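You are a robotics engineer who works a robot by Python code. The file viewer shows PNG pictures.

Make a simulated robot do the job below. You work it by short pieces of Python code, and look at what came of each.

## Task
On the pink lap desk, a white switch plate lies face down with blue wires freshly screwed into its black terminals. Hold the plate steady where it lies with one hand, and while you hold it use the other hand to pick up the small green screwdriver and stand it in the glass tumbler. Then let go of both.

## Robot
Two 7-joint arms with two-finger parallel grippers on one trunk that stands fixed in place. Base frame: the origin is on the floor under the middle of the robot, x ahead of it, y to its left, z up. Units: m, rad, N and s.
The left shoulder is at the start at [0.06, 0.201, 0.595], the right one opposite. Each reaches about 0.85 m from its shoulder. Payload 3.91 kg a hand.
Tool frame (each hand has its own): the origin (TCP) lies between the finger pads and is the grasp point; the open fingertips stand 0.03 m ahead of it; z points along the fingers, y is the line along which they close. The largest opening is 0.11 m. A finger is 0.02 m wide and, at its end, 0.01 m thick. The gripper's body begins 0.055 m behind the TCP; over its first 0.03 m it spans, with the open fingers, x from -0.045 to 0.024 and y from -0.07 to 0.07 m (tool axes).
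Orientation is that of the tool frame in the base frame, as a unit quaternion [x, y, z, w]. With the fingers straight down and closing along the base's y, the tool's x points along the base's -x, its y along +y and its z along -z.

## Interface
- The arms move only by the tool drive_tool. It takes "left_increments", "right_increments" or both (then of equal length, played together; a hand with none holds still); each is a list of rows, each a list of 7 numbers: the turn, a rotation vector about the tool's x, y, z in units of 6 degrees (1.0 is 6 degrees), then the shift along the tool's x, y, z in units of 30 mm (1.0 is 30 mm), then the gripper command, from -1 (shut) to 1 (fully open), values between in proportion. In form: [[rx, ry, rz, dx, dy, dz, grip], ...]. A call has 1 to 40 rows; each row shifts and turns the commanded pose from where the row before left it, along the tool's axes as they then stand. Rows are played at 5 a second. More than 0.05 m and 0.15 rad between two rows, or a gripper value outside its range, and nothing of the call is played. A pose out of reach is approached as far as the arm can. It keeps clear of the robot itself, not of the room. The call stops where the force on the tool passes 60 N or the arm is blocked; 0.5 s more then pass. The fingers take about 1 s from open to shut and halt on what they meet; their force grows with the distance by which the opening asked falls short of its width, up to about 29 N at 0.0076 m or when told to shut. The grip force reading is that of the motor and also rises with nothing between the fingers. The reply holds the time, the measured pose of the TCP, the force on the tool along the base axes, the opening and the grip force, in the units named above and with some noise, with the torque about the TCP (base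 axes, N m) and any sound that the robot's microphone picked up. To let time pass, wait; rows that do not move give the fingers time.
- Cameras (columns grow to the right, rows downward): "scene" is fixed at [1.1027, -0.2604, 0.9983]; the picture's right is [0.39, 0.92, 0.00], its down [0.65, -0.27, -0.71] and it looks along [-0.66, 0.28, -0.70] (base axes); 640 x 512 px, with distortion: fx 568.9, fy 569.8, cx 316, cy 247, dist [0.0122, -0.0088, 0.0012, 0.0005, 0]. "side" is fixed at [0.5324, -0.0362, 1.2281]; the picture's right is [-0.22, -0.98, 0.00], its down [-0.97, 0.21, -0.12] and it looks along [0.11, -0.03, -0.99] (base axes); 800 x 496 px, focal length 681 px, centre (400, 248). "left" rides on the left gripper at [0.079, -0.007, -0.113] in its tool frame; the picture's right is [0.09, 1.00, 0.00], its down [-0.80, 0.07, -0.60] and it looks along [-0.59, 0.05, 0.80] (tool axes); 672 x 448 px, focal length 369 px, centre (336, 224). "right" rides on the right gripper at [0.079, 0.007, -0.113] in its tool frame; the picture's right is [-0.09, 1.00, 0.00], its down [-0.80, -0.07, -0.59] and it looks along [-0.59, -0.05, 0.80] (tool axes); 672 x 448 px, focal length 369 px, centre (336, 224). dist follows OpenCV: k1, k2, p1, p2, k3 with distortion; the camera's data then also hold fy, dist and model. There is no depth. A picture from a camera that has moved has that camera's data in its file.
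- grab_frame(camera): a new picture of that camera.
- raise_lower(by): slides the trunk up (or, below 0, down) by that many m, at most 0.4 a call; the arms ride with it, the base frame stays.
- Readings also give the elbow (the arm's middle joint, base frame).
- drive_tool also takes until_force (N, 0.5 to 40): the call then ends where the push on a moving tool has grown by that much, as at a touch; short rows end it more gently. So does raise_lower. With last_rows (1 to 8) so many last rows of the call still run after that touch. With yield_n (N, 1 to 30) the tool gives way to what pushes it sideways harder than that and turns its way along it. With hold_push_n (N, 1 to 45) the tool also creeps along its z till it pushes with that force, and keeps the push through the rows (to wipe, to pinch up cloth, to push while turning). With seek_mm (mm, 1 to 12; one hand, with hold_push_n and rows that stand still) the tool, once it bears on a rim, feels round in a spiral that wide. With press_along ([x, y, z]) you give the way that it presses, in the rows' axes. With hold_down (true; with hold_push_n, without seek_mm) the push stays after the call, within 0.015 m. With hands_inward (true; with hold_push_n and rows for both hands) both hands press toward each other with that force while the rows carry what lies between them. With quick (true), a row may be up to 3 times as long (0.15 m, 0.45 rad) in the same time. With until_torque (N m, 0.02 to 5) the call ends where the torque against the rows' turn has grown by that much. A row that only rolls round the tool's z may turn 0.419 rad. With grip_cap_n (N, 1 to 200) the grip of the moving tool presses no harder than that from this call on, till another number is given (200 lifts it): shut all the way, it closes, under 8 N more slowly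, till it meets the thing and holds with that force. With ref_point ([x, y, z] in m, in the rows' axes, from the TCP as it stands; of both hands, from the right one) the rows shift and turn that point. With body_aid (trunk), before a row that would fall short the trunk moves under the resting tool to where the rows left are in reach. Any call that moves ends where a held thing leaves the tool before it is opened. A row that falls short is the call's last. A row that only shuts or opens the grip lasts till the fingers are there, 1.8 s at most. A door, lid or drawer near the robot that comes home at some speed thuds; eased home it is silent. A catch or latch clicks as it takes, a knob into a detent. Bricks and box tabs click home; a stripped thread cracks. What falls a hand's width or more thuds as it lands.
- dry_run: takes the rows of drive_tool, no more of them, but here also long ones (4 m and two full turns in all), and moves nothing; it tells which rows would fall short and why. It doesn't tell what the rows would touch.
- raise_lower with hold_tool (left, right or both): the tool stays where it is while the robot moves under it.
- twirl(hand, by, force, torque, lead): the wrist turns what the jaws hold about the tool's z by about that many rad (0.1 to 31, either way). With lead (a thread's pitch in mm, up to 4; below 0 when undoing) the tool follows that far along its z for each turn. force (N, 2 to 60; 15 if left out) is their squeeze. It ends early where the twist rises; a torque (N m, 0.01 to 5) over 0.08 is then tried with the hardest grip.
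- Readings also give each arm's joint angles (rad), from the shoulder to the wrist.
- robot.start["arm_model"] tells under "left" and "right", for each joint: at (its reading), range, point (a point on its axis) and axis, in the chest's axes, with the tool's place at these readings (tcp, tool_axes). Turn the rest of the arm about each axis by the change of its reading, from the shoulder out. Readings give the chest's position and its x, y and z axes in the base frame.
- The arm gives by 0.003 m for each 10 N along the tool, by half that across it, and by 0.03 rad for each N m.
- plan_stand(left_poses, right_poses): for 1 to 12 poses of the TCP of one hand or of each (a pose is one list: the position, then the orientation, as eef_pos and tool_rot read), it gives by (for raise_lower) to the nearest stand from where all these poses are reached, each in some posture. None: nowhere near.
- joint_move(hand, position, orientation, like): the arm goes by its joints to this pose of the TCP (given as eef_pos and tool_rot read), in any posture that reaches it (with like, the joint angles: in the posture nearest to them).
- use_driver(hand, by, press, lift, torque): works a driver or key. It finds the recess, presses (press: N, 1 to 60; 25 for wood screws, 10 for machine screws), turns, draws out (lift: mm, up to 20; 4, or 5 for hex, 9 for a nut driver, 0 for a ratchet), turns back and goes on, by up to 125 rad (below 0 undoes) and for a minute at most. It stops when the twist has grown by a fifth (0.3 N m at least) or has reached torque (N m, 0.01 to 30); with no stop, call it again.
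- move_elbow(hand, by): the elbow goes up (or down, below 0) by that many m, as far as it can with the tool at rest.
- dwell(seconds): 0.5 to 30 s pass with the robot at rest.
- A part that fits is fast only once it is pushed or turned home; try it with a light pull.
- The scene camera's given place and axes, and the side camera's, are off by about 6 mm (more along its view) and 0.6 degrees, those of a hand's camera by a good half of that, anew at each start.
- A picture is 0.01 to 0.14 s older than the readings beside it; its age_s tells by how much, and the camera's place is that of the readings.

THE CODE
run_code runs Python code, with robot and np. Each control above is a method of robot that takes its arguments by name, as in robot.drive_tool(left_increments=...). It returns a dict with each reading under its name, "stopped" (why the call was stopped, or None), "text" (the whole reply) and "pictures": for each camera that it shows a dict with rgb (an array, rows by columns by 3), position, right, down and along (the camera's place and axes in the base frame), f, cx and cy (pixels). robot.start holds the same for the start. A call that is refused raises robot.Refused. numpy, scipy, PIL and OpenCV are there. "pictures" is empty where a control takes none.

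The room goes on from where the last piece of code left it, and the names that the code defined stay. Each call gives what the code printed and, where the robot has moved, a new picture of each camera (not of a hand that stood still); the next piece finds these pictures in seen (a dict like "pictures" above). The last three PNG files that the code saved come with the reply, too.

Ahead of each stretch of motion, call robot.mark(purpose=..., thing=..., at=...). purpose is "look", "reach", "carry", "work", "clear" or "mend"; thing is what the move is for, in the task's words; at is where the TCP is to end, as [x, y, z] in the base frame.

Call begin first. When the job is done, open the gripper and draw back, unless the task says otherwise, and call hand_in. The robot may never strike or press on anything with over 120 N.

Request:
begin()

```text
The code runs in /workdir/runs/start0.
t: 0.0
left_eef_pos: [0.4706, 0.1364, 0.6582]
left_tool_rot: [0.0, 1.0, 0.0, 0.0]
left_contact_force: [0.6, 0.2, -0.1]
left_wrist_torque: [-0.01, 0.0, 0.02]
left_opening: 0.11
left_finger_force: 0.0
left_joint angles: [-0.363, 0.407, -0.005, 1.424, -0.328, 1.443, 0.421]
left_elbow: [0.1868, 0.2654, 0.9021]
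right_eef_pos: [0.4381, -0.2437, 0.6169]
right_tool_rot: [0.0, 1.0, 0.0, 0.0]
right_contact_force: [0.3, 0.6, -0.1]
right_wrist_torque: [-0.02, -0.01, 0.02]
right_opening: 0.1102
right_finger_force: 0.1
right_joint angles: [-0.108, 0.246, -0.007, 1.651, -0.36, 1.299, 0.209]
right_elbow: [0.1408, -0.3058, 0.9046]
trunk travel left (down, up): [-0.039, 0.551]
chest position: [0.0017, 0.0004, 0.5948]
chest axes: [[1.0, -0.0002, -0.0017], [0.0002, 1.0, 0.0002], [0.0017, -0.0002, 1.0]]
at 0 s; pictures: scene, right, left, side
```

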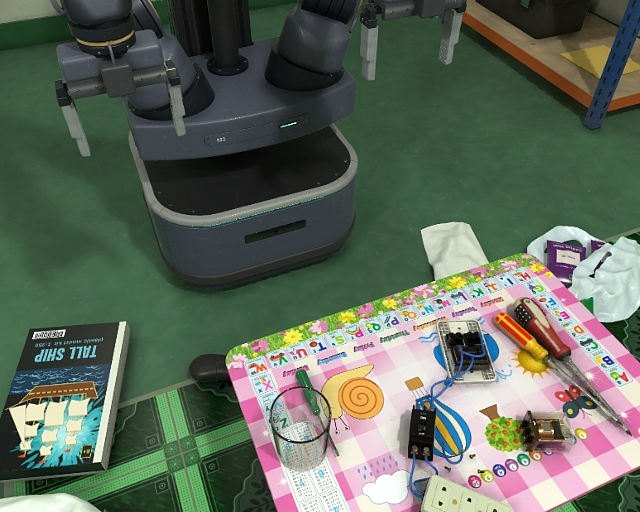

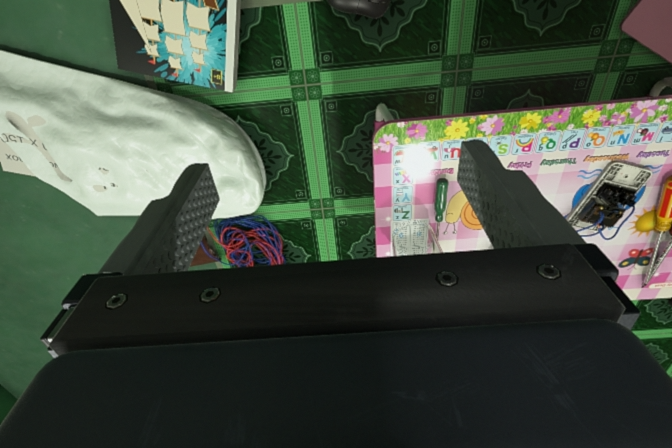

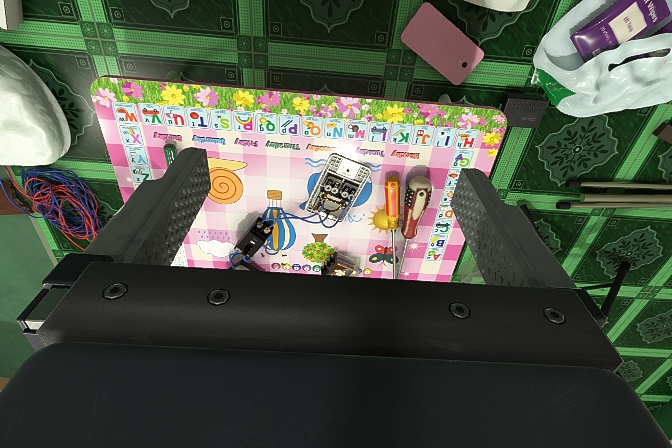

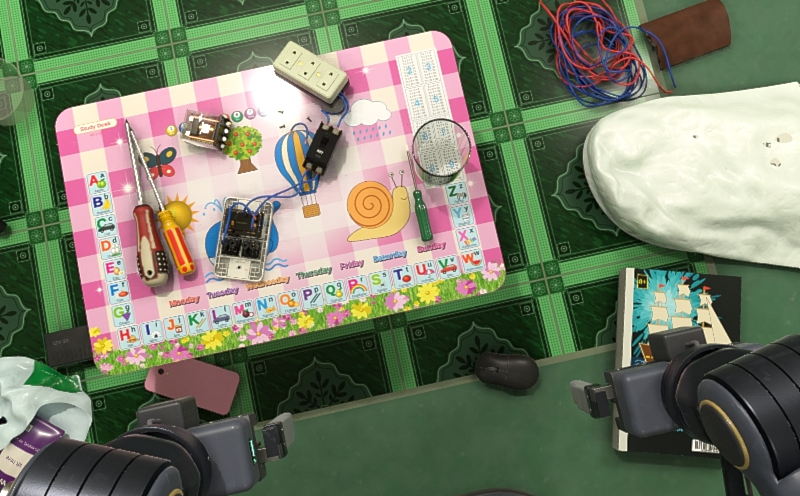

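```python
import numpy as np, cv2, os
from PIL import Image
print(robot.start.keys())
print(robot.start['text'])
P0=robot.start['pictures']
for k,v in P0.items():
    print(k,{a:(b if a!='rgb' else b.shape) for a,b in v.items()})
def crop(p,box,s,name):
    im=Image.fromarray(p['rgb']).crop(box)
    im=im.resize((im.width*s,im.height*s),Image.BICUBIC); im.save(name)
crop(P0['side'],(370,100,500,260),6,'a.png')
crop(P0['scene'],(250,350,380,490),6,'b.png')
crop(P0['side'],(190,170,310,300),7,'c.png')
print(robot.start['arm_model'])
```

```text
dict_keys(['stopped', 'text', 't', 'left_eef_pos', 'left_tool_rot', 'left_contact_force', 'left_wrist_torque', 'left_opening', 'left_finger_force', 'left_joint angles', 'left_elbow', 'right_eef_pos', 'right_tool_rot', 'right_contact_force', 'right_wrist_torque', 'right_opening', 'right_finger_force', 'right_joint angles', 'right_elbow', 'trunk travel left (down, up)', 'chest position', 'chest axes', 'pictures', 'arm_model'])
t: 0.0
left_eef_pos: [0.4706, 0.1364, 0.6582]
left_tool_rot: [0.0, 1.0, 0.0, 0.0]
left_contact_force: [0.6, 0.2, -0.1]
left_wrist_torque: [-0.01, 0.0, 0.02]
left_opening: 0.11
left_finger_force: 0.0
left_joint angles: [-0.363, 0.407, -0.005, 1.424, -0.328, 1.443, 0.421]
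left_elbow: [0.1868, 0.2654, 0.9021]
right_eef_pos: [0.4381, -0.2437, 0.6169]
right_tool_rot: [0.0, 1.0, 0.0, 0.0]
right_contact_force: [0.3, 0.6, -0.1]
right_wrist_torque: [-0.02, -0.01, 0.02]
right_opening: 0.1102
right_finger_force: 0.1
right_joint angles: [-0.108, 0.246, -0.007, 1.651, -0.36, 1.299, 0.209]
right_elbow: [0.1408, -0.3058, 0.9046]
trunk travel left (down, up): [-0.039, 0.551]
chest position: [0.0017, 0.0004, 0.5948]
chest axes: [[1.0, -0.0002, -0.0017], [0.0002, 1.0, 0.0002], [0.0017, -0.0002, 1.0]]
scene {'position': array([ 1.1027, -0.2604,  0.9983]), 'right': array([0.3869, 0.9221, 0.    ]), 'down': array([ 0.6466, -0.2713, -0.713 ]), 'along': array([-0.6575,  0.2758, -0.7012]), 'f': 568.9, 'cx': 316.0, 'cy': 247.0, 'fy': 569.8, 'dist': array([ 0.0122, -0.0088,  0.0012,  0.0005,  0.    ]), 'model': 'radial', 'age_s': 0.069, 'rgb': (512, 640, 3)}
right {'position': array([ 0.3582, -0.2365,  0.7287]), 'right': array([8.880e-02, 9.961e-01, 2.000e-04]), 'down': array([ 0.8024, -0.0716,  0.5925]), 'along': array([ 0.5901, -0.0524, -0.8056]), 'f': 368.9, 'cx': 336.0, 'cy': 224.0, 'age_s': 0.045, 'rgb': (448, 672, 3)}
left {'position': array([0.3902, 0.1286, 0.7713]), 'right': array([-8.660e-02,  9.963e-01, -5.000e-04]), 'down': array([0.8016, 0.07  , 0.5937]), 'along': array([ 0.5915,  0.051 , -0.8047]), 'f': 368.9, 'cx': 336.0, 'cy': 224.0, 'age_s': 0.028, 'rgb': (448, 672, 3)}
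side {'position': array([ 0.5324, -0.0362,  1.2281]), 'right': array([-0.2152, -0.9766,  0.    ]), 'down': array([-0.9698,  0.2137, -0.1177]), 'along': array([ 0.1149, -0.0253, -0.9931]), 'f': 681.4, 'cx': 400.0, 'cy': 248.0, 'age_s': 0.1, 'rgb': (496, 800, 3)}
{'left': {'at': [-0.3632, 0.40736, -0.00593, 1.42332, -0.3276, 1.44409, 0.42097], 'range': [[-2.25147, 2.25147], [-1.46608, 2.05949], [-2.56563, 2.56563], [0.03491, 2.6529], [-2.86234, 2.86234], [-2.00713, 2.00713], [-3.00197, 3.00197]], 'point': [[0.0592, 0.1463, -0.1509], [0.059, 0.2016, 0.0003], [0.0964, 0.2201, 0.0927], [0.1836, 0.2634, 0.3083], [0.274, 0.2229, 0.2959], [0.4662, 0.1368, 0.2696], [0.4664, 0.1368, 0.1996]], 'axis': [[-0.0016, 0.3431, 0.9393], [0.3558, 0.878, -0.3201], [-0.3688, -0.1829, -0.9114], [0.3507, 0.8806, -0.3186], [-0.9057, 0.4055, 0.1239], [0.4087, 0.9127, 0.0007], [-0.0025, 0.0004, 1.0]], 'slides': [False, False, False, False, False, False, False], 'tcp': [0.4667, 0.1368, 0.0646], 'tool_axes': [[-1.0, 0.0002, -0.0025], [0.0002, 1.0, -0.0004], [0.0025, -0.0004, -1.0]]}, 'right': {'at': [-0.10873, 0.24592, -0.00716, 1.65038, -0.36006, 1.29922, 0.20857], 'range': [[-2.25147, 2.25147], [-1.46608, 2.05949], [-2.56563, 2.56563], [0.03491, 2.6529], [-2.86234, 2.86234], [-2.00713, 2.00713], [-3.00197, 3.00197]], 'point': [[0.0592, -0.1461, -0.1508], [0.059, -0.2013, 0.0004], [0.0833, -0.2324, 0.0937], [0.1402, -0.3052, 0.3116], [0.2344, -0.2853, 0.285], [0.4345, -0.243, 0.2286], [0.4347, -0.243, 0.1586]], 'axis': [[0.0016, 0.3427, -0.9395], [-0.1091, 0.9339, 0.3405], [0.2404, -0.3076, 0.9207], [-0.1021, 0.9352, 0.3391], [0.9431, 0.1994, -0.266], [-0.207, 0.9783, -0.0007], [0.0024, -0.0002, -1.0]], 'slides': [False, False, False, False, False, False, False], 'tcp': [0.435, -0.243, 0.0236], 'tool_axes':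 [[-1.0, 0.0001, -0.0024], [0.0001, 1.0, -0.0002], [0.0024, -0.0002, -1.0]]}}
at 0 s; pictures: a.png, b.png, c.png
```

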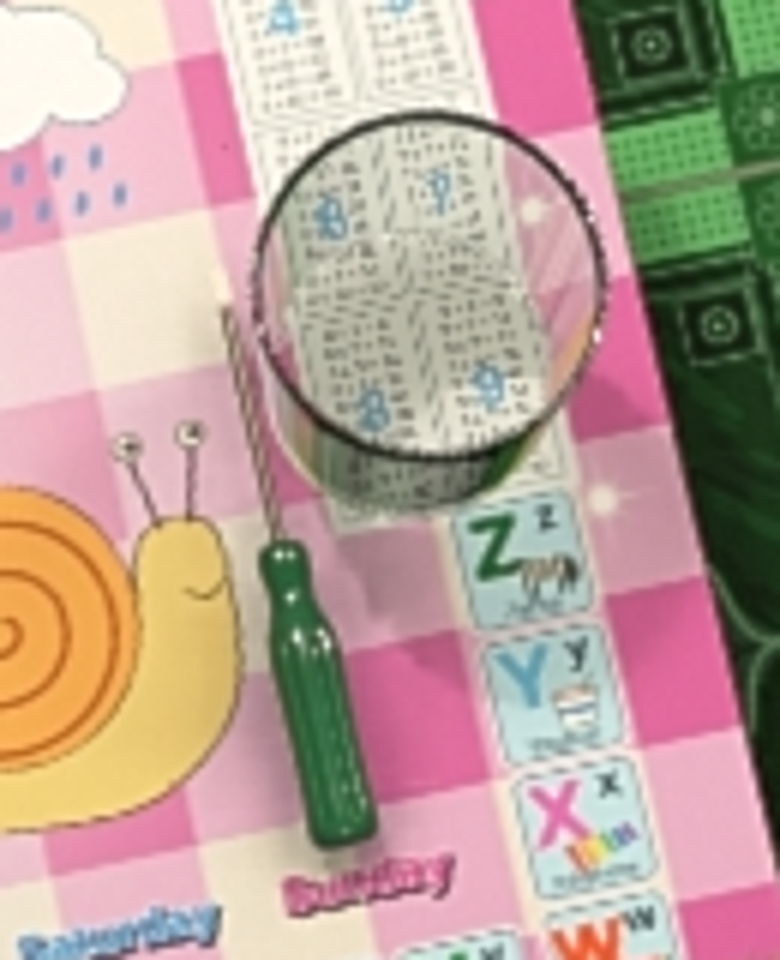

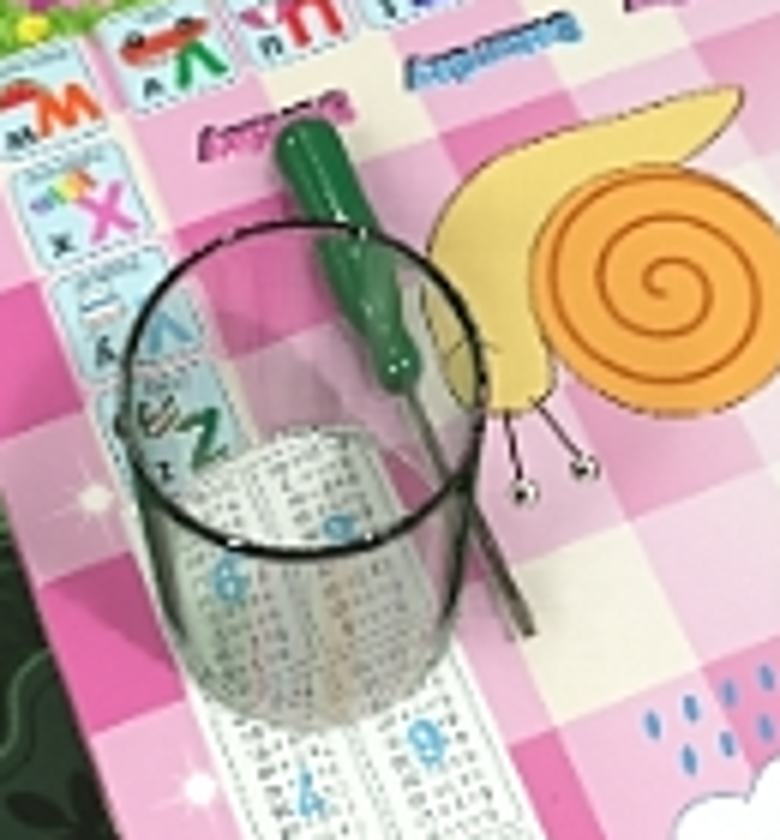

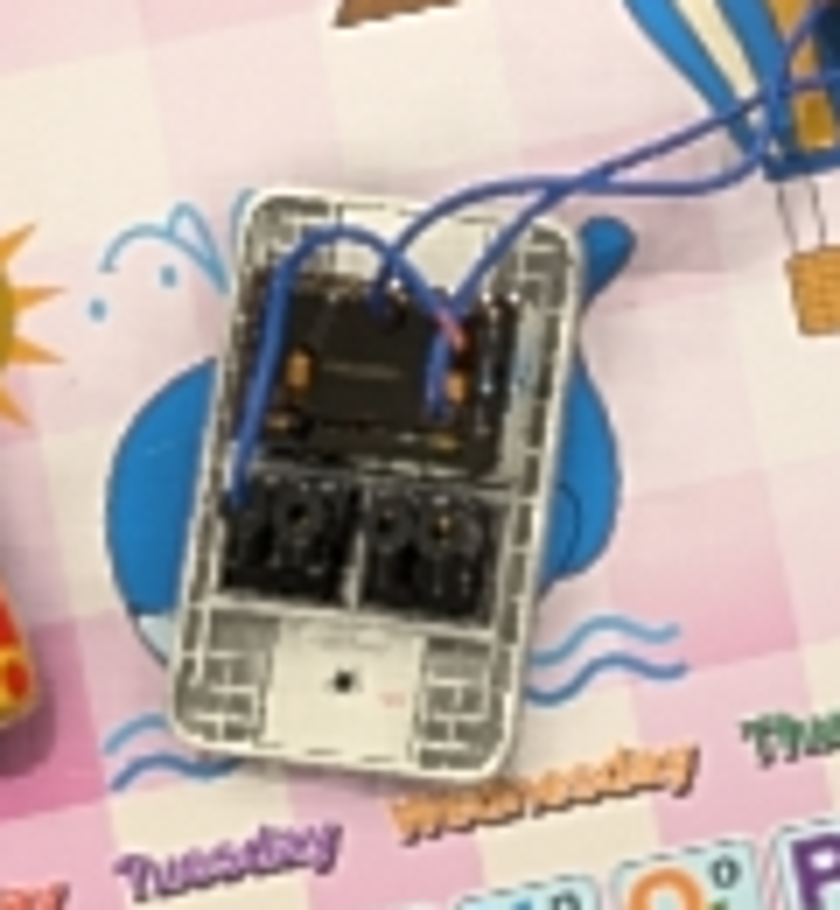

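```python
crop(P0['scene'],(410,295,530,415),7,'a.png')
crop(P0['left'],(280,130,400,250),7,'b.png')
crop(P0['right'],(365,140,505,270),7,'c.png')
```

```text
at 0 s; pictures: a.png, b.png, c.png
```

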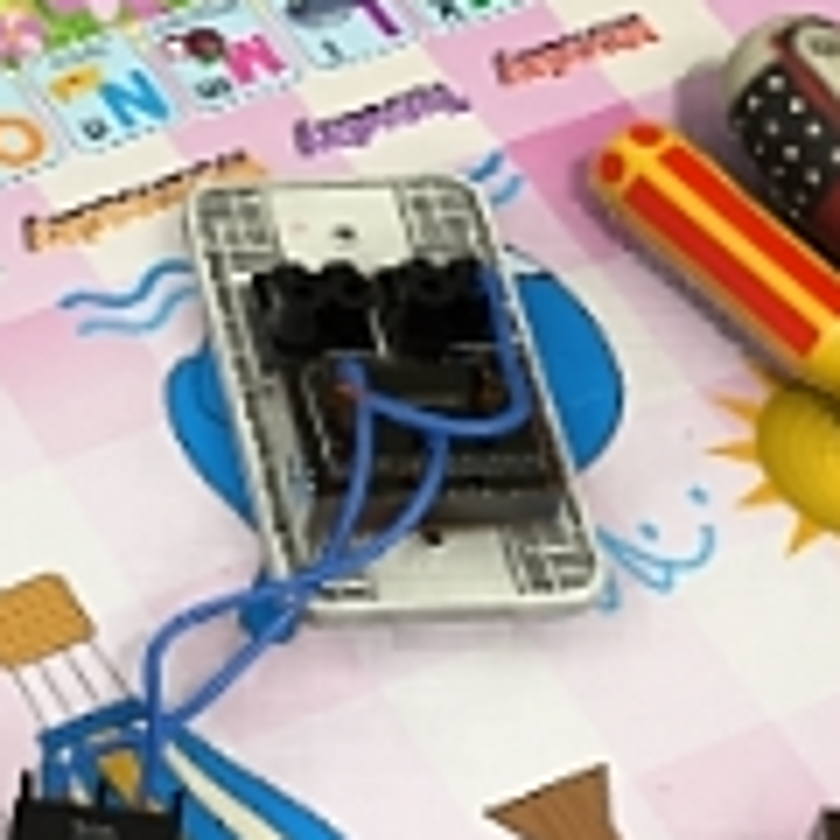

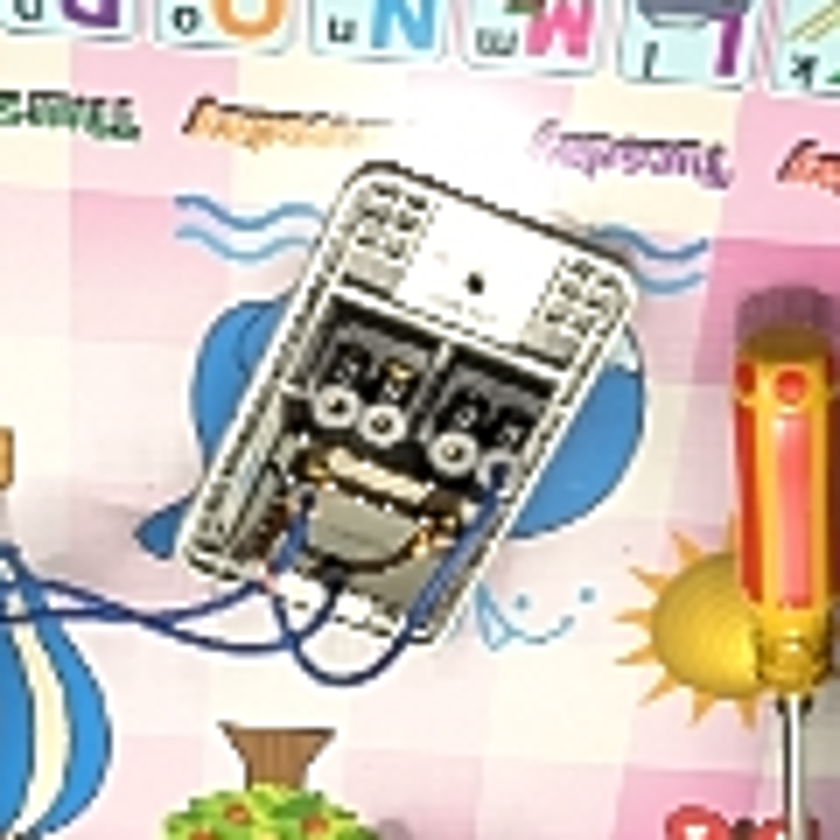

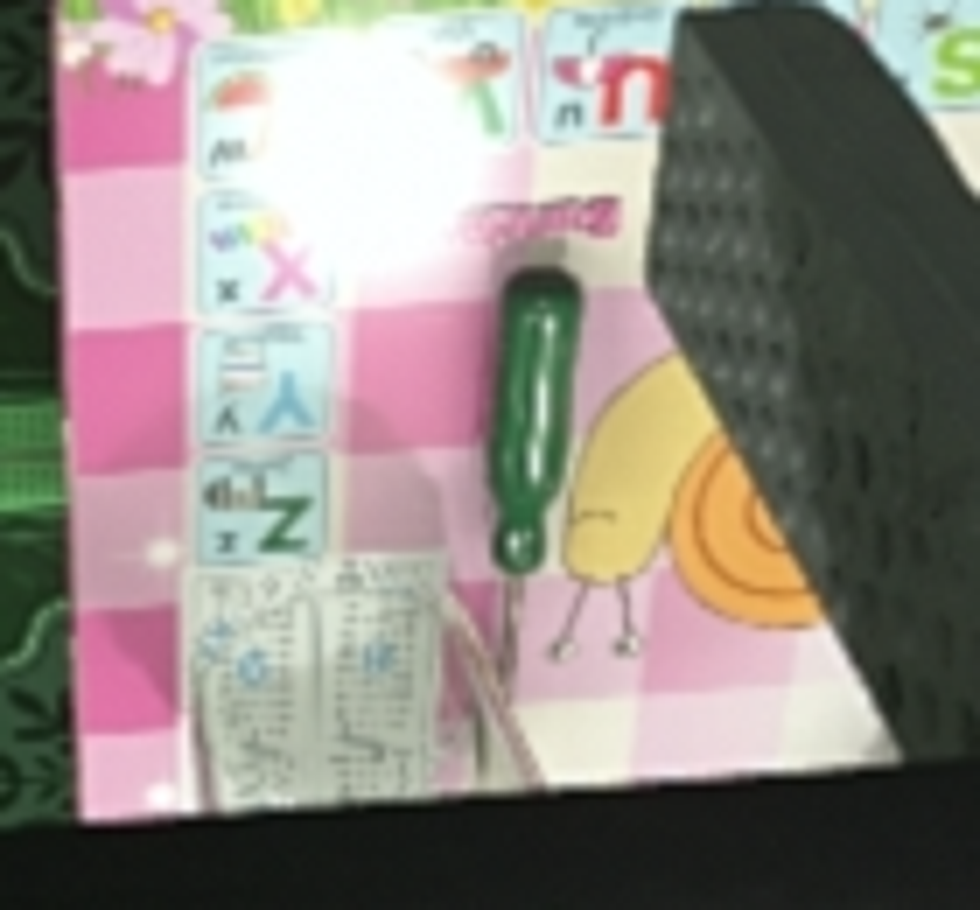

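```python
from scipy.spatial.transform import Rotation as Rot
from scipy.optimize import least_squares
def camR(p): return np.stack([p['right'],p['down'],p['along']],1)
def K(p): return np.array([[p['f'],0,p['cx']],[0,p.get('fy',p['f']),p['cy']],[0,0,1.]])
def ray(p,uv):
    if 'dist' in p:
        x,y=cv2.undistortPoints(np.array([[uv]],float),K(p),np.array(p['dist'],float))[0,0]
    else: x,y=(uv[0]-p['cx'])/p['f'],(uv[1]-p['cy'])/p['f']
    d=camR(p)@np.array([x,y,1.]); return np.array(p['position']),d/np.linalg.norm(d)
def proj(p,X):
    X=np.atleast_2d(X); c=(X-p['position'])@camR(p); x=c[:,0]/c[:,2]; y=c[:,1]/c[:,2]
    if 'dist' in p:
        k1,k2,p1,p2,k3=p['dist']; r2=x*x+y*y; r=1+k1*r2+k2*r2**2+k3*r2**3
        x,y=x*r+2*p1*x*y+p2*(r2+2*x*x),y*r+p1*(r2+2*y*y)+2*p2*x*y
    return np.stack([p['f']*x+p['cx'],p.get('fy',p['f'])*y+p['cy']],1)
def tri(obs):
    A=np.zeros((3,3));b=np.zeros(3)
    for p,uv in obs:
        o,d=ray(p,uv);M=np.eye(3)-np.outer(d,d);A+=M;b+=M@o
    X=np.linalg.solve(A,b)
    return X,[np.round(proj(p,X)[0]-uv,1) for p,uv in obs]
def onz(p,uv,z):
    o,d=ray(p,uv);return o+d*(z-o[2])/d[2]
def c(box,s,u,v): return (box[0]+u/s-0.5,box[1]+v/s-0.5)
S,C,L,R=P0['side'],P0['scene'],P0['left'],P0['right']
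np.set_printoptions(precision=4,suppress=True)
sa=lambda u,v:c((370,100),6,u,v); ca=lambda u,v:c((250,350),6,u,v); ra=lambda u,v:c((365,140),7,u,v)
sb=lambda u,v:c((190,170),7,u,v); cb=lambda u,v:c((410,295),7,u,v); lb=lambda u,v:c((280,130),7,u,v)
print('eye1',tri([(S,sa(126,447)),(C,ca(585,468)),(R,ra(627,645))]))
print('eye2',tri([(S,sa(191,435)),(C,ca(523,492)),(R,ra(562,650))]))
print('star',tri([(S,sa(603,498)),(C,ca(93,498)),(R,ra(162,553))]))
print('tip',tri([(S,sa(224,303)),(C,ca(527,636))]))
print('neck',tri([(S,sa(279,541)),(C,ca(404,392)),(R,ra(516,574))]))
print('butt',tri([(S,sa(345,842)),(C,ca(302,128)),(R,ra(542,278))]))
print('hole',tri([(S,sb(343,682)),(C,cb(345,233)),(L,lb(475,283))]))
print('drop',tri([(S,sb(97,309)),(C,cb(699,494)),(L,lb(586,595))]))
```

```text
eye1 (array([ 0.7526, -0.0697,  0.2421]), [array([-0.4,  3.1]), array([-2.7,  2.9]), array([2.3, 2.1])])
eye2 (array([ 0.7523, -0.0857,  0.2424]), [array([-0.7,  2.9]), array([-2.6,  2.7]), array([2., 2.])])
star (array([ 0.7146, -0.1806,  0.2435]), [array([-0.8,  3.2]), array([-3.1,  2.6]), array([2.1, 2.1])])
tip (array([ 0.7857, -0.0993,  0.2524]), [array([-2. , -0.3]), array([-2.2,  0. ])])
neck (array([ 0.7212, -0.1015,  0.2505]), [array([-0.1,  2.1]), array([-1.6,  1.9]), array([1.5, 1.4])])
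butt (array([ 0.6444, -0.1   ,  0.2513]), [array([-0.5,  3.1]), array([-3.1,  2.7]), array([3. , 2.3])])
hole (array([0.6669, 0.172 , 0.2528]), [array([-0.2,  1.2]), array([-1.6,  0.7]), array([1. , 1.6])])
drop (array([0.755 , 0.2088, 0.2459]), [array([-0.1,  1.5]), array([-1.3,  0.9]), array([0.7, 1.5])])
at 0 s; pictures: none, as the robot has not moved
```

```python
def ortho(p,z,x0=0.50,x1=1.02,y0=-0.28,y1=0.45,res=0.001):
    xs=np.arange(x1,x0,-res);ys=np.arange(y1,y0,-res)
    X,Y=np.meshgrid(xs,ys,indexing='ij')
    uv=proj(p,np.stack([X.ravel(),Y.ravel(),np.full(X.size,z)],1)).reshape(*X.shape,2).astype(np.float32)
    return cv2.remap(p['rgb'],uv[...,0],uv[...,1],cv2.INTER_CUBIC),(lambda r,cc:np.array([x1-r*res,y1-cc*res,z]))
O={k:ortho(P0[k],0.245) for k in P0}
Image.fromarray(np.vstack([np.hstack([O['side'][0],O['scene'][0]]),np.hstack([O['left'][0],O['right'][0]])])).save('a.png')
```

```text
at 0 s; pictures: a.png
```

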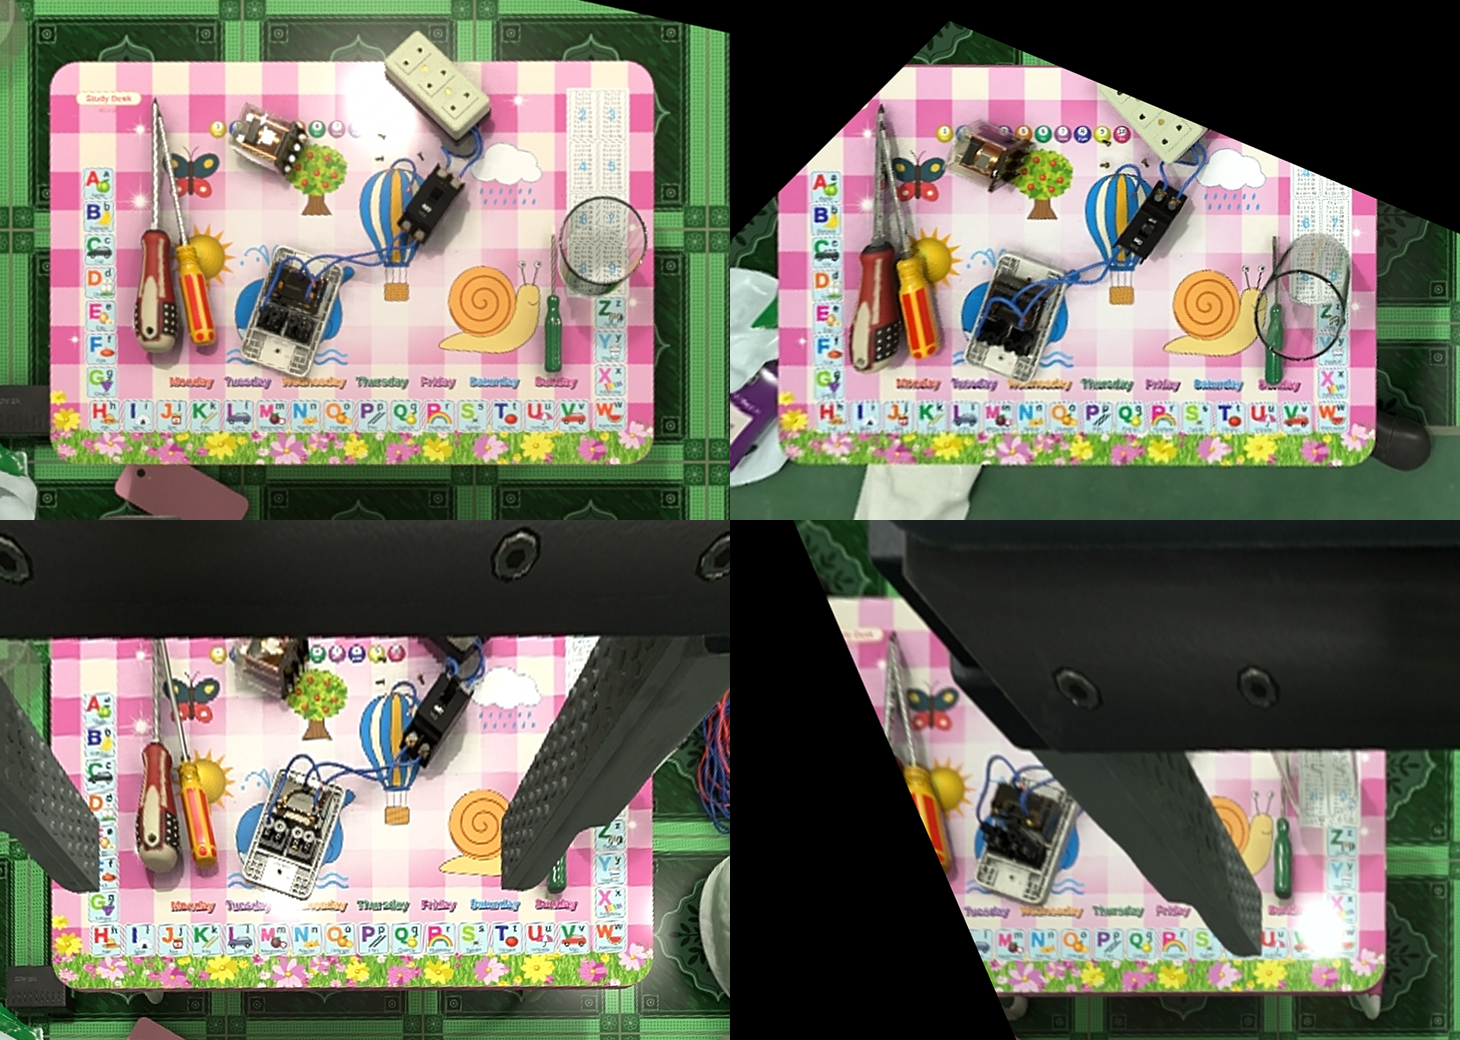

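```python
ref=O['side'][0]
mask=np.zeros(ref.shape[:2],np.uint8); mask[72:455,62:645]=255
for b in [(125,90,225,365),(225,95,312,190),(235,235,350,392),(380,20,500,255),(335,235,420,275),(535,185,655,310),(535,290,572,385),(370,120,430,170)]:
    mask[max(0,b[1]-10):b[3]+10,b[0]-10:b[2]+10]=0
g=lambda im:cv2.GaussianBlur(im,(0,0),0.8).astype(np.float32)
pts=cv2.goodFeaturesToTrack(cv2.cvtColor(ref,cv2.COLOR_RGB2GRAY),400,0.01,10,mask=mask)[:,0].astype(int)
def match(im,pts,h=10,s=16,thr=0.8):
    out={};A=g(ref);B=g(im)
    for i,(x,y) in enumerate(pts):
        T=A[y-h:y+h+1,x-h:x+h+1];W=B[y-h-s:y+h+s+1,x-h-s:x+h+s+1]
        r=cv2.matchTemplate(W,T,cv2.TM_CCOEFF_NORMED);_,m,_,(u,v)=cv2.minMaxLoc(r)
        if m>thr and 0<u<2*s and 0<v<2*s:
            du=0.5*(r[v,u-1]-r[v,u+1])/(r[v,u-1]-2*m+r[v,u+1]);dv=0.5*(r[v-1,u]-r[v+1,u])/(r[v-1,u]-2*m+r[v+1,u])
            out[i]=(x+u+du-s,y+v+dv-s)
    return out
def getobs(p,z=0.245,thr=0.8):
    im,f=ortho(p,z); m=match(im,pts,thr=thr)
    ids=list(m)
    H,inl=cv2.findHomography(pts[ids].astype(float),np.array([m[i] for i in ids]),cv2.RANSAC,1.0)
    return {i:proj(p,f(m[i][1],m[i][0]))[0] for i,k in zip(ids,inl[:,0]) if k}
OBS={k:getobs(P0[k]) for k in ['scene','left','right']}
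sideuv=np.array([proj(S,O['side'][1](y,x))[0] for x,y in pts])
print({k:len(v) for k,v in OBS.items()})
def adj(p,d):
    q=dict(p);M=camR(p);q['position']=p['position']+M@d[:3];M2=M@Rot.from_rotvec(d[3:]).as_matrix()
    q['right'],q['down'],q['along']=M2.T;return q
def onzv(p,uv,z):
    d=np.c_[(uv[:,0]-p['cx'])/p['f'],(uv[:,1]-p['cy'])/p['f'],np.ones(len(uv))]@camR(p).T
    return p['position']+d*((z-p['position'][2])/d[:,2])[:,None]
names=['side','scene','left','right']
sig={'side':[.0035,.0035,.006,.006,.006,.006],'scene':[.0035,.0035,.006,.006,.006,.006],'left':[.002,.002,.0035,.0035,.0035,.0035],'right':[.002,.002,.0035,.0035,.0035,.0035]}
VIEWS=[(k,P0[k],OBS[k]) for k in OBS]
ZPRI=None
def res(x):
    D={k:x[6*i:6*i+6] for i,k in enumerate(names)};z=x[24]
    X=onzv(adj(S,D['side']),sideuv,z);r=[]
    for k,p,o in VIEWS:
        ids=list(o);r.append(((proj(adj(p,D[k]),X[ids])-np.array([o[i] for i in ids]))/0.5).ravel())
    for k in names:r.append(D[k]/sig[k])
    if ZPRI is not None: r.append([(z-ZPRI[0])/ZPRI[1]])
    return np.concatenate(r)
def solve():
    global D,ZD
    s=least_squares(res,np.r_[np.zeros(24),0.245],x_scale=0.003)
    D={k:s.x[6*i:6*i+6] for i,k in enumerate(names)};ZD=s.x[24]
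    print(D,ZD,np.sqrt(np.mean(s.fun**2)),np.sqrt(np.linalg.inv(s.jac.T@s.jac)[24,24]))
solve()
S2,C2,L2,R2=[adj(P0[k],D[k]) for k in names]
def report():
    print('eye1',tri([(S2,sa(126,447)),(C2,ca(585,468)),(R2,ra(627,645))]))
    print('tip',tri([(S2,sa(224,303)),(C2,ca(527,636))]),tri([(S2,sa(216,270)),(C2,ca(527,636))]))
    print('neck',tri([(S2,sa(279,541)),(C2,ca(404,392)),(R2,ra(516,574))]))
    print('butt',tri([(S2,sa(345,842)),(C2,ca(302,128)),(R2,ra(542,278))]))
    print('hole',tri([(S2,sb(343,682)),(C2,cb(345,233)),(L2,lb(475,283))]))
report()
```

```text
{'scene': 317, 'left': 313, 'right': 133}
{'side': array([ 0.0043,  0.0011,  0.0069, -0.0044, -0.0051, -0.0009]), 'scene': array([-0.0012,  0.0011, -0.003 ,  0.0033, -0.0046, -0.0016]), 'left': array([ 0.0018, -0.0019,  0.0002, -0.0012, -0.0011,  0.0035]), 'right': array([ 0.0004,  0.0027, -0.0016,  0.0002,  0.0069,  0.0037])} 0.24611712166092417 0.19951569350223303 0.0030804496468943695
eye1 (array([ 0.7495, -0.0692,  0.2463]), [array([0.1, 0.2]), array([-0. ,  0.2]), array([0.2, 0.1])])
tip (array([ 0.7806, -0.0992,  0.2442]), [array([-0.7, -0.1]), array([-0.8,  0. ])]) (array([ 0.7857, -0.1   ,  0.2547]), [array([0.4, 0.1]), array([ 0.4, -0. ])])
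neck (array([ 0.7184, -0.1009,  0.2545]), [array([ 0.6, -0.6]), array([ 1.2, -0.8]), array([-0.6, -0.5])])
butt (array([ 0.642 , -0.0996,  0.2557]), [array([0.3, 0.6]), array([-0.2,  0.5]), array([0.6, 0.4])])
hole (array([0.6628, 0.1716, 0.2532]), [array([0., 0.]), array([-0.1,  0. ]), array([0.1, 0.1])])
at 0 s; pictures: none, as the robot has not moved
```

```python
rimS=[sa(*p) for p in [(430,115),(603,280),(430,457),(257,300),(310,165),(550,163),(555,405),(305,405)]]
rimC=[ca(*p) for p in [(305,223),(484,385),(305,555),(124,390),(180,268),(430,268),(430,508),(180,512)]]
def rr(x):
    r=[]
    for p,us in ((S2,rimS),(C2,rimC)):
        for u in us: r.append(np.linalg.norm(onz(p,u,x[2])[:2]-x[:2])-x[3])
    return r
s=least_squares(rr,[0.76,-0.15,0.34,0.038]);print(s.x,s.fun);GL=s.x
print('base',onz(S2,sa(400,512),ZD),onz(C2,ca(320,728),ZD),onz(C2,ca(172,600),ZD),onz(C2,ca(462,600),ZD))
for nm,o in {'near-right':[(S2,sb(497,775)),(C2,cb(195,188)),(L2,lb(365,170))],'near-left':[(S2,sb(178,735)),(C2,cb(478,183)),(L2,lb(632,268))],
 'far-left':[(S2,sb(255,195)),(C2,cb(597,600)),(L2,lb(435,640))],
 'term':[(S2,sb(443,527)),(C2,cb(293,282)),(L2,lb(337,405))],'term2':[(S2,sb(298,512)),(C2,cb(428,275)),(L2,lb(453,453))],
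 'loop':[(S2,sb(335,232)),(C2,cb(490,428)),(L2,lb(335,682))],
 'red':[(S2,sb(450,325)),(C2,cb(350,390)),(L2,lb(268,580))],
 'text':[(S2,sb(360,370)),(L2,lb(350,540))]}.items(): print(nm,tri(o))
im,f=ortho(S2,0.254,0.62,0.80,0.07,0.27,0.0002);Image.fromarray(im).save('a.png')
im,f=ortho(L2,0.254,0.62,0.80,0.07,0.27,0.0002);Image.fromarray(im).save('b.png')
im,f=ortho(S2,0.254,0.62,0.82,-0.22,-0.04,0.0002);Image.fromarray(im).save('c.png')
```

```text
[ 0.7509 -0.1397  0.3364  0.0387] [ 0.0002 -0.0002  0.     -0.0004 -0.0007  0.0001 -0.     -0.0001  0.0002
  0.      0.0002 -0.0005  0.0004  0.0002  0.0006 -0.0001]
base [ 0.7199 -0.1306  0.2461] [ 0.7835 -0.1505  0.2461] [ 0.7424 -0.171   0.2461] [ 0.7681 -0.1091  0.2461]
near-right (array([0.6376, 0.1452, 0.2531]), [array([-0.4,  0. ]), array([-0.8,  0.1]), array([0.3, 0.3])])
near-left (array([0.6597, 0.2083, 0.2493]), [array([-0.5,  0.3]), array([-1.6,  0.4]), array([0.9, 1. ])])
far-left (array([0.7662, 0.1714, 0.248 ]), [array([0.2, 0.6]), array([0.6, 0.1]), array([-0.3,  0.1])])
term (array([0.6844, 0.1413, 0.2756]), [array([0.3, 1.2]), array([0.8, 0.3]), array([-0.6,  0.4])])
term2 (array([0.6942, 0.1689, 0.2764]), [array([0.2, 0.7]), array([0.1, 0.2]), array([-0.1,  0.4])])
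loop (array([0.7443, 0.1465, 0.2971]), [array([0.3, 0.1]), array([ 0.1, -0. ]), array([0.1, 0. ])])
red (array([0.7219, 0.129 , 0.2906]), [array([0.5, 0.6]), array([0.8, 0.1]), array([-0.3,  0.1])])
text (array([0.7199, 0.1495, 0.2762]), [array([1.5, 0.3]), array([1.1, 0.6])])
at 0 s; pictures: a.png, b.png, c.png
```

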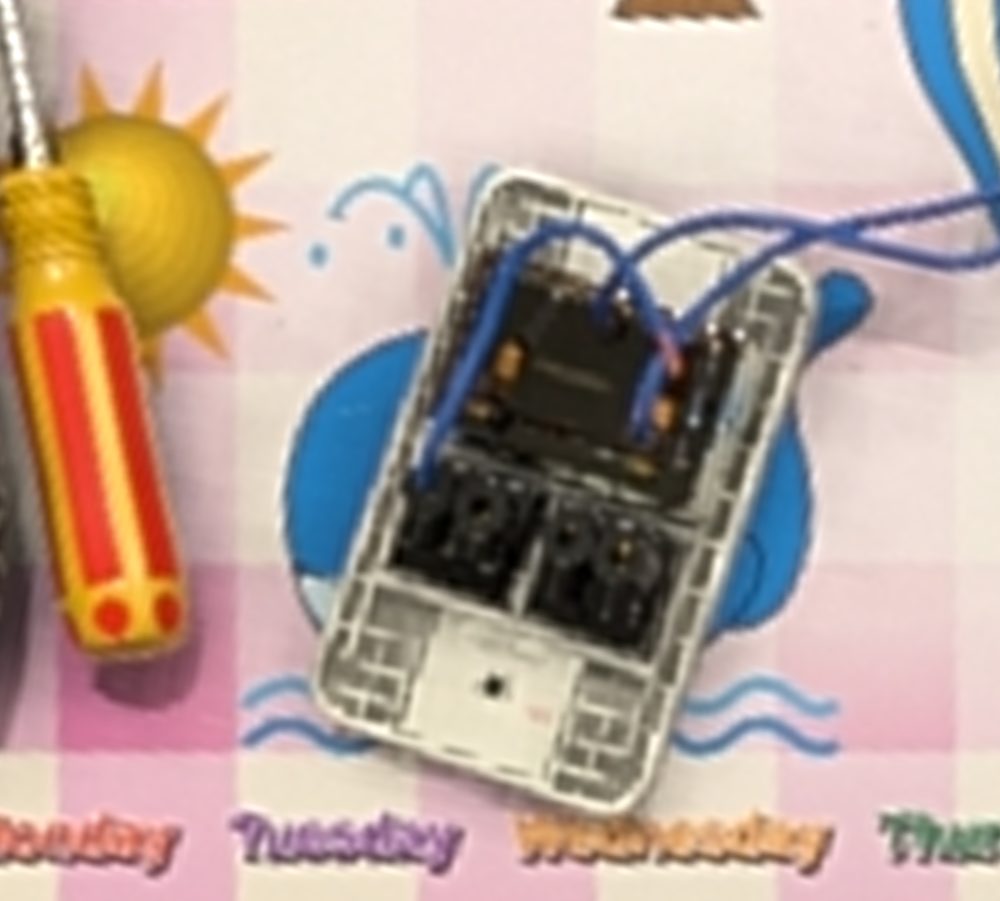

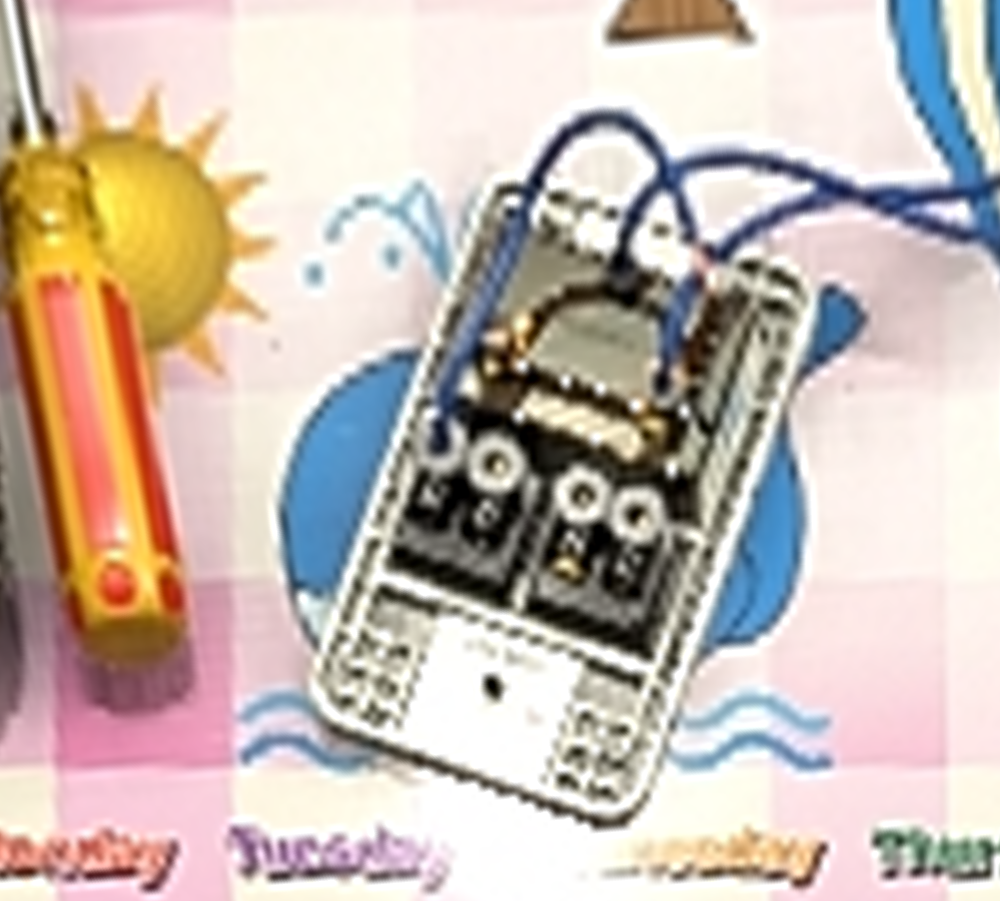

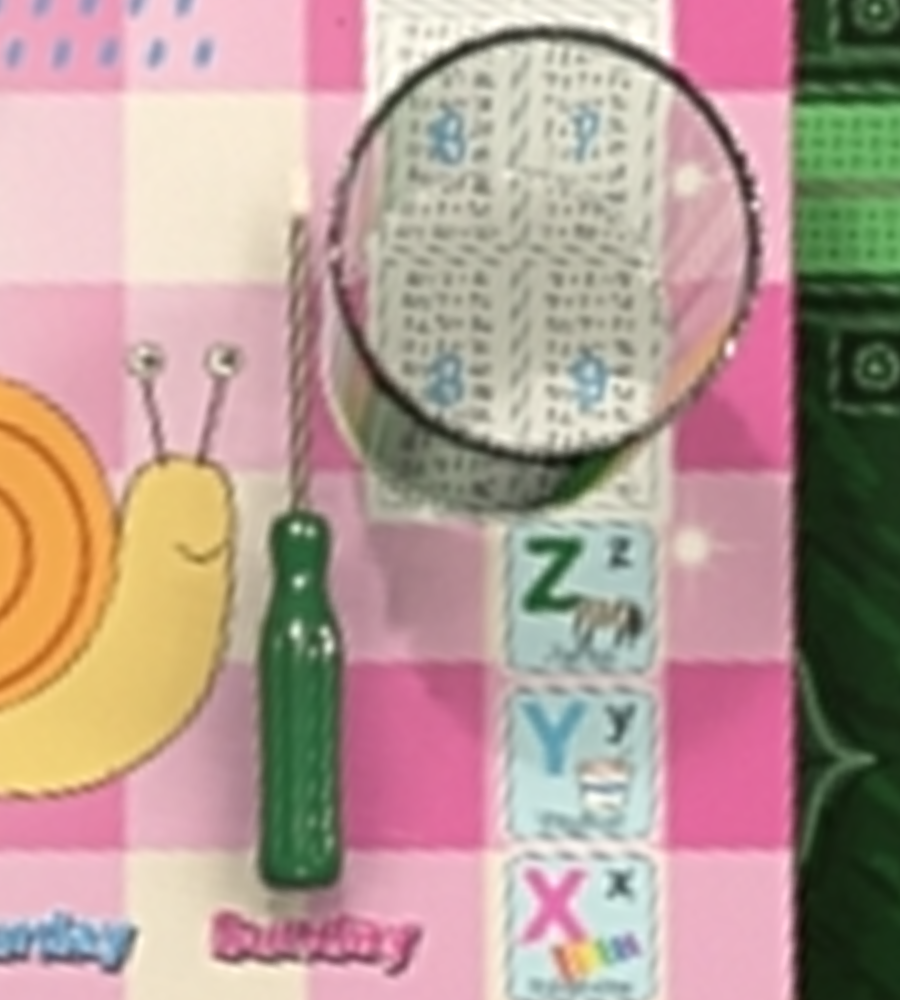

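```python
from scipy.spatial.transform import Slerp
R0=Rot.from_quat([0,1,0,0])
def ori(h,a,roll=0): return Rot.from_euler('z',h,degrees=True)*Rot.from_euler('y',-a,degrees=True)*R0*Rot.from_euler('z',roll,degrees=True)
def gcmd(w): return float(np.clip(w/0.11*2-1,-1,1))
def rows_from(poses,grips):
    out=[]
    for (p0,r0),(p1,r1),gv in zip(poses[:-1],poses[1:],grips):
        out.append([*map(float,(r0.inv()*r1).as_rotvec()/np.radians(6)),*map(float,r0.inv().apply(p1-p0)/0.03),float(gv)])
    return out
def ease(n):
    t=np.linspace(0,1,n+1); return 0.35*t+0.65*(3*t*t-2*t**3)
def bez(P,t):
    P=[np.array(p,float) for p in P]
    while len(P)>1:P=[a*(1-t)+b*t for a,b in zip(P[:-1],P[1:])]
    return P[0]
def path(P,r0,r1,n):
    sl=Slerp([0,1],Rot.concatenate([r0,r1]));return [(bez(P,t),sl(min(1,t))) for t in ease(n)]
def pose(r,h): return np.array(r[h+'_eef_pos']),Rot.from_quat(r[h+'_tool_rot'])
last=robot.start
RL=ori(-18.5,10); zL=RL.apply([0,0,1])
tipL=np.array([0.678,0.165,ZD+0.0037]); gL=tipL-0.03*zL; preL=gL-0.06*zL
p,r=pose(last,'left')
rowsL=rows_from(path([p,p*0.5+preL*0.5+[0.03,0,0.04],preL-0.07*zL,preL],r,RL,14),np.linspace(1,gcmd(0.088),14))
print(np.abs(np.array(rowsL)).max(0),preL)
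print(robot.dry_run(left_increments=rowsL+[[0,0,0,0,0,1,0.6]]*2)['text'])
RR=ori(0,20); zR=RR.apply([0,0,1])
tipR=np.array([0.668,-0.100,ZD+0.0052]); gR=tipR-0.03*zR; preR=gR-0.06*zR
p,r=pose(last,'right')
for h in (30,45,60):
    RF=ori(h,57,180); hd=np.array([np.cos(np.radians(h)),np.sin(np.radians(h)),0])
    pf=np.r_[GL[:2],0.372]+0.038*hd-0.027*RF.apply([0,0,1])
    ps=[(p,r),(preR,RR),(gR,RR),(gR+[-0.02,0.02,0.05],RR)]+path([gR+[-0.03,0.02,0.12],pf+[-0.04,0,0.12],pf+[0,0,0.11]],RR,RF,12)+[(pf,RF)]
    print(h,np.degrees((RR.inv()*RF).as_rotvec()),robot.dry_run(right_increments=rows_from(ps,[0]*len(ps))))
```

```text
[0.0253 0.1556 0.2896 0.7396 0.225  1.1205 1.    ] [0.6632 0.17   0.3384]
every row is in reach
30 [-49.0213  25.7698 146.5092] {'stopped': None, 'text': 'every row is in reach', 'every row is in reach': '', 'pictures': {}}
45 [-44.5967  36.241  133.2856] {'stopped': None, 'text': 'every row is in reach', 'every row is in reach': '', 'pictures': {}}
60 [-39.9917  45.2983 119.5225] {'stopped': None, 'text': 'every row is in reach', 'every row is in reach': '', 'pictures': {}}
at 0 s; pictures: scene, side
```

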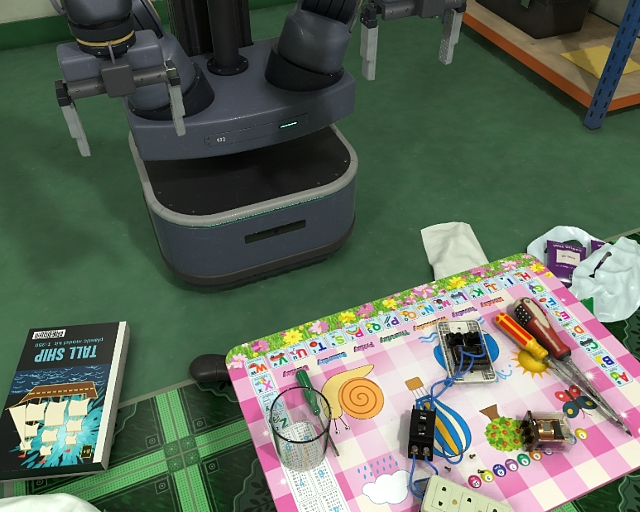

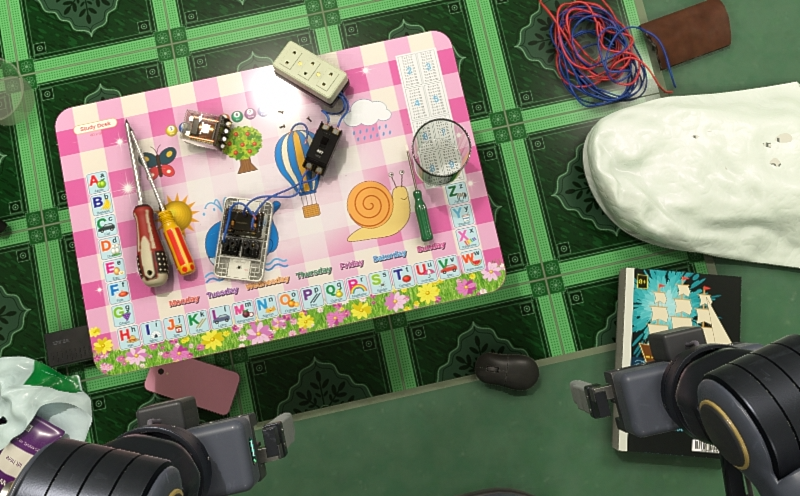

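```python
robot.mark(purpose='reach',thing='white switch plate',at=gL.tolist())
last=robot.drive_tool(left_increments=rowsL)
print(last['text']);print(preL,RL.as_quat())
```

```text
t: 3.3
left_eef_pos: [0.6618, 0.1709, 0.3367]
left_tool_rot: [0.159, 0.983, -0.013, 0.085]
left_contact_force: [0.0, -0.3, 0.8]
left_wrist_torque: [0.01, -0.01, 0.02]
left_opening: 0.088
left_finger_force: 0.1
left_joint angles: [0.002, 1.192, 0.003, 1.004, -0.412, 0.813, -0.087]
left_elbow: [0.3764, 0.245, 0.7125]
right_eef_pos: [0.4378, -0.2435, 0.6172]
right_tool_rot: [0.0, 1.0, 0.0, 0.0]
right_contact_force: [0.0, -0.2, 0.9]
right_wrist_torque: [0.02, -0.02, -0.02]
right_opening: 0.1102
right_finger_force: 0.1
right_joint angles: [-0.11, 0.244, -0.007, 1.651, -0.36, 1.3, 0.209]
right_elbow: [0.1386, -0.3083, 0.9047]
left joints allow a turn about the tool's z of: [3.142, -3.665]
trunk travel left (down, up): [-0.039, 0.551]
chest position: [0.0021, 0.0004, 0.5948]
chest axes: [[1.0, 0.0, -0.0024], [0.0, 1.0, 0.0002], [0.0024, -0.0002, 1.0]]
[0.6632 0.17   0.3384] [ 0.1601  0.9832 -0.014   0.086 ]
at 3 s; pictures: scene, left, side
```

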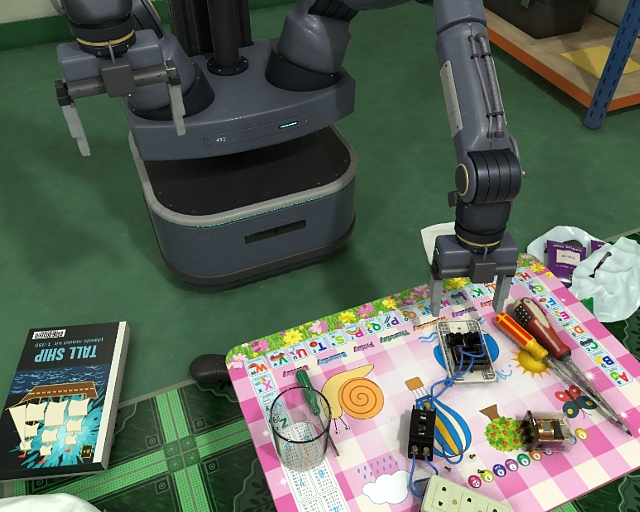

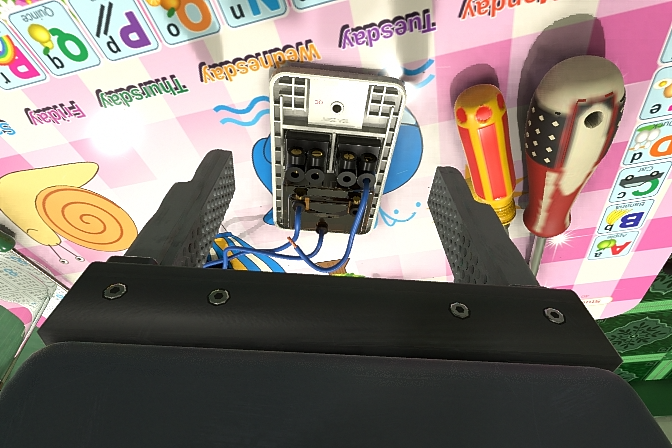

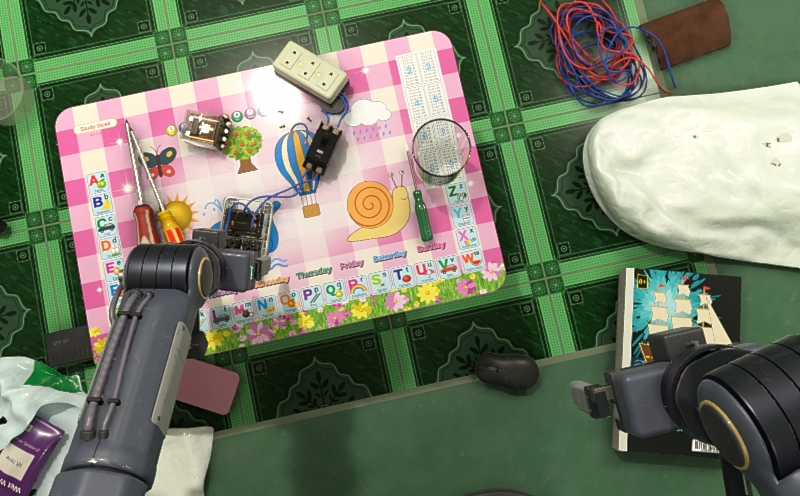

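```python
L1=seen['left'];C1=seen['scene']
o=getobs(L1,thr=0.75);print(len(o));VIEWS.append(('left',L1,o));solve()
S2,C2,L2,R2=[adj(P0[k],D[k]) for k in names];L3=adj(L1,D['left']);report()
crop(L1,(190,50,490,290),4,'a.png')
im,f=ortho(L3,0.254,0.62,0.80,0.07,0.27,0.0002);Image.fromarray(im).save('b.png')
crop(C1,(415,250,535,350),8,'c.png')
print(last['left_eef_pos'],last['left_tool_rot'])
```

```text
53
{'side': array([ 0.0079,  0.0006,  0.0047, -0.0017, -0.0052, -0.0009]), 'scene': array([-0.0032,  0.0007, -0.0073,  0.0032, -0.0056, -0.0015]), 'left': array([-0.0023,  0.0006, -0.0013, -0.0029, -0.0018,  0.0036]), 'right': array([-0.0028,  0.0057, -0.0031, -0.0017,  0.0062,  0.0038])} 0.2501086744612801 0.3204891262347327 0.0015159325779439744
eye1 (array([ 0.7513, -0.0732,  0.2504]), [array([0.1, 0.2]), array([-0.1,  0.2]), array([0.2, 0.1])])
tip (array([ 0.7824, -0.1031,  0.2482]), [array([-0.7, -0.1]), array([-0.8,  0. ])]) (array([ 0.7875, -0.1039,  0.2587]), [array([0.4, 0.1]), array([ 0.4, -0. ])])
neck (array([ 0.7202, -0.1048,  0.2586]), [array([ 0.6, -0.7]), array([ 1.2, -0.8]), array([-0.7, -0.5])])
butt (array([ 0.6439, -0.1035,  0.2596]), [array([0.3, 0.6]), array([-0.2,  0.5]), array([0.6, 0.4])])
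hole (array([0.6646, 0.1672, 0.2572]), [array([0., 0.]), array([-0.1,  0. ]), array([0.1, 0.1])])
[0.6618, 0.1709, 0.3367] [0.159, 0.983, -0.013, 0.085]
at 3 s; pictures: a.png, b.png, c.png
```

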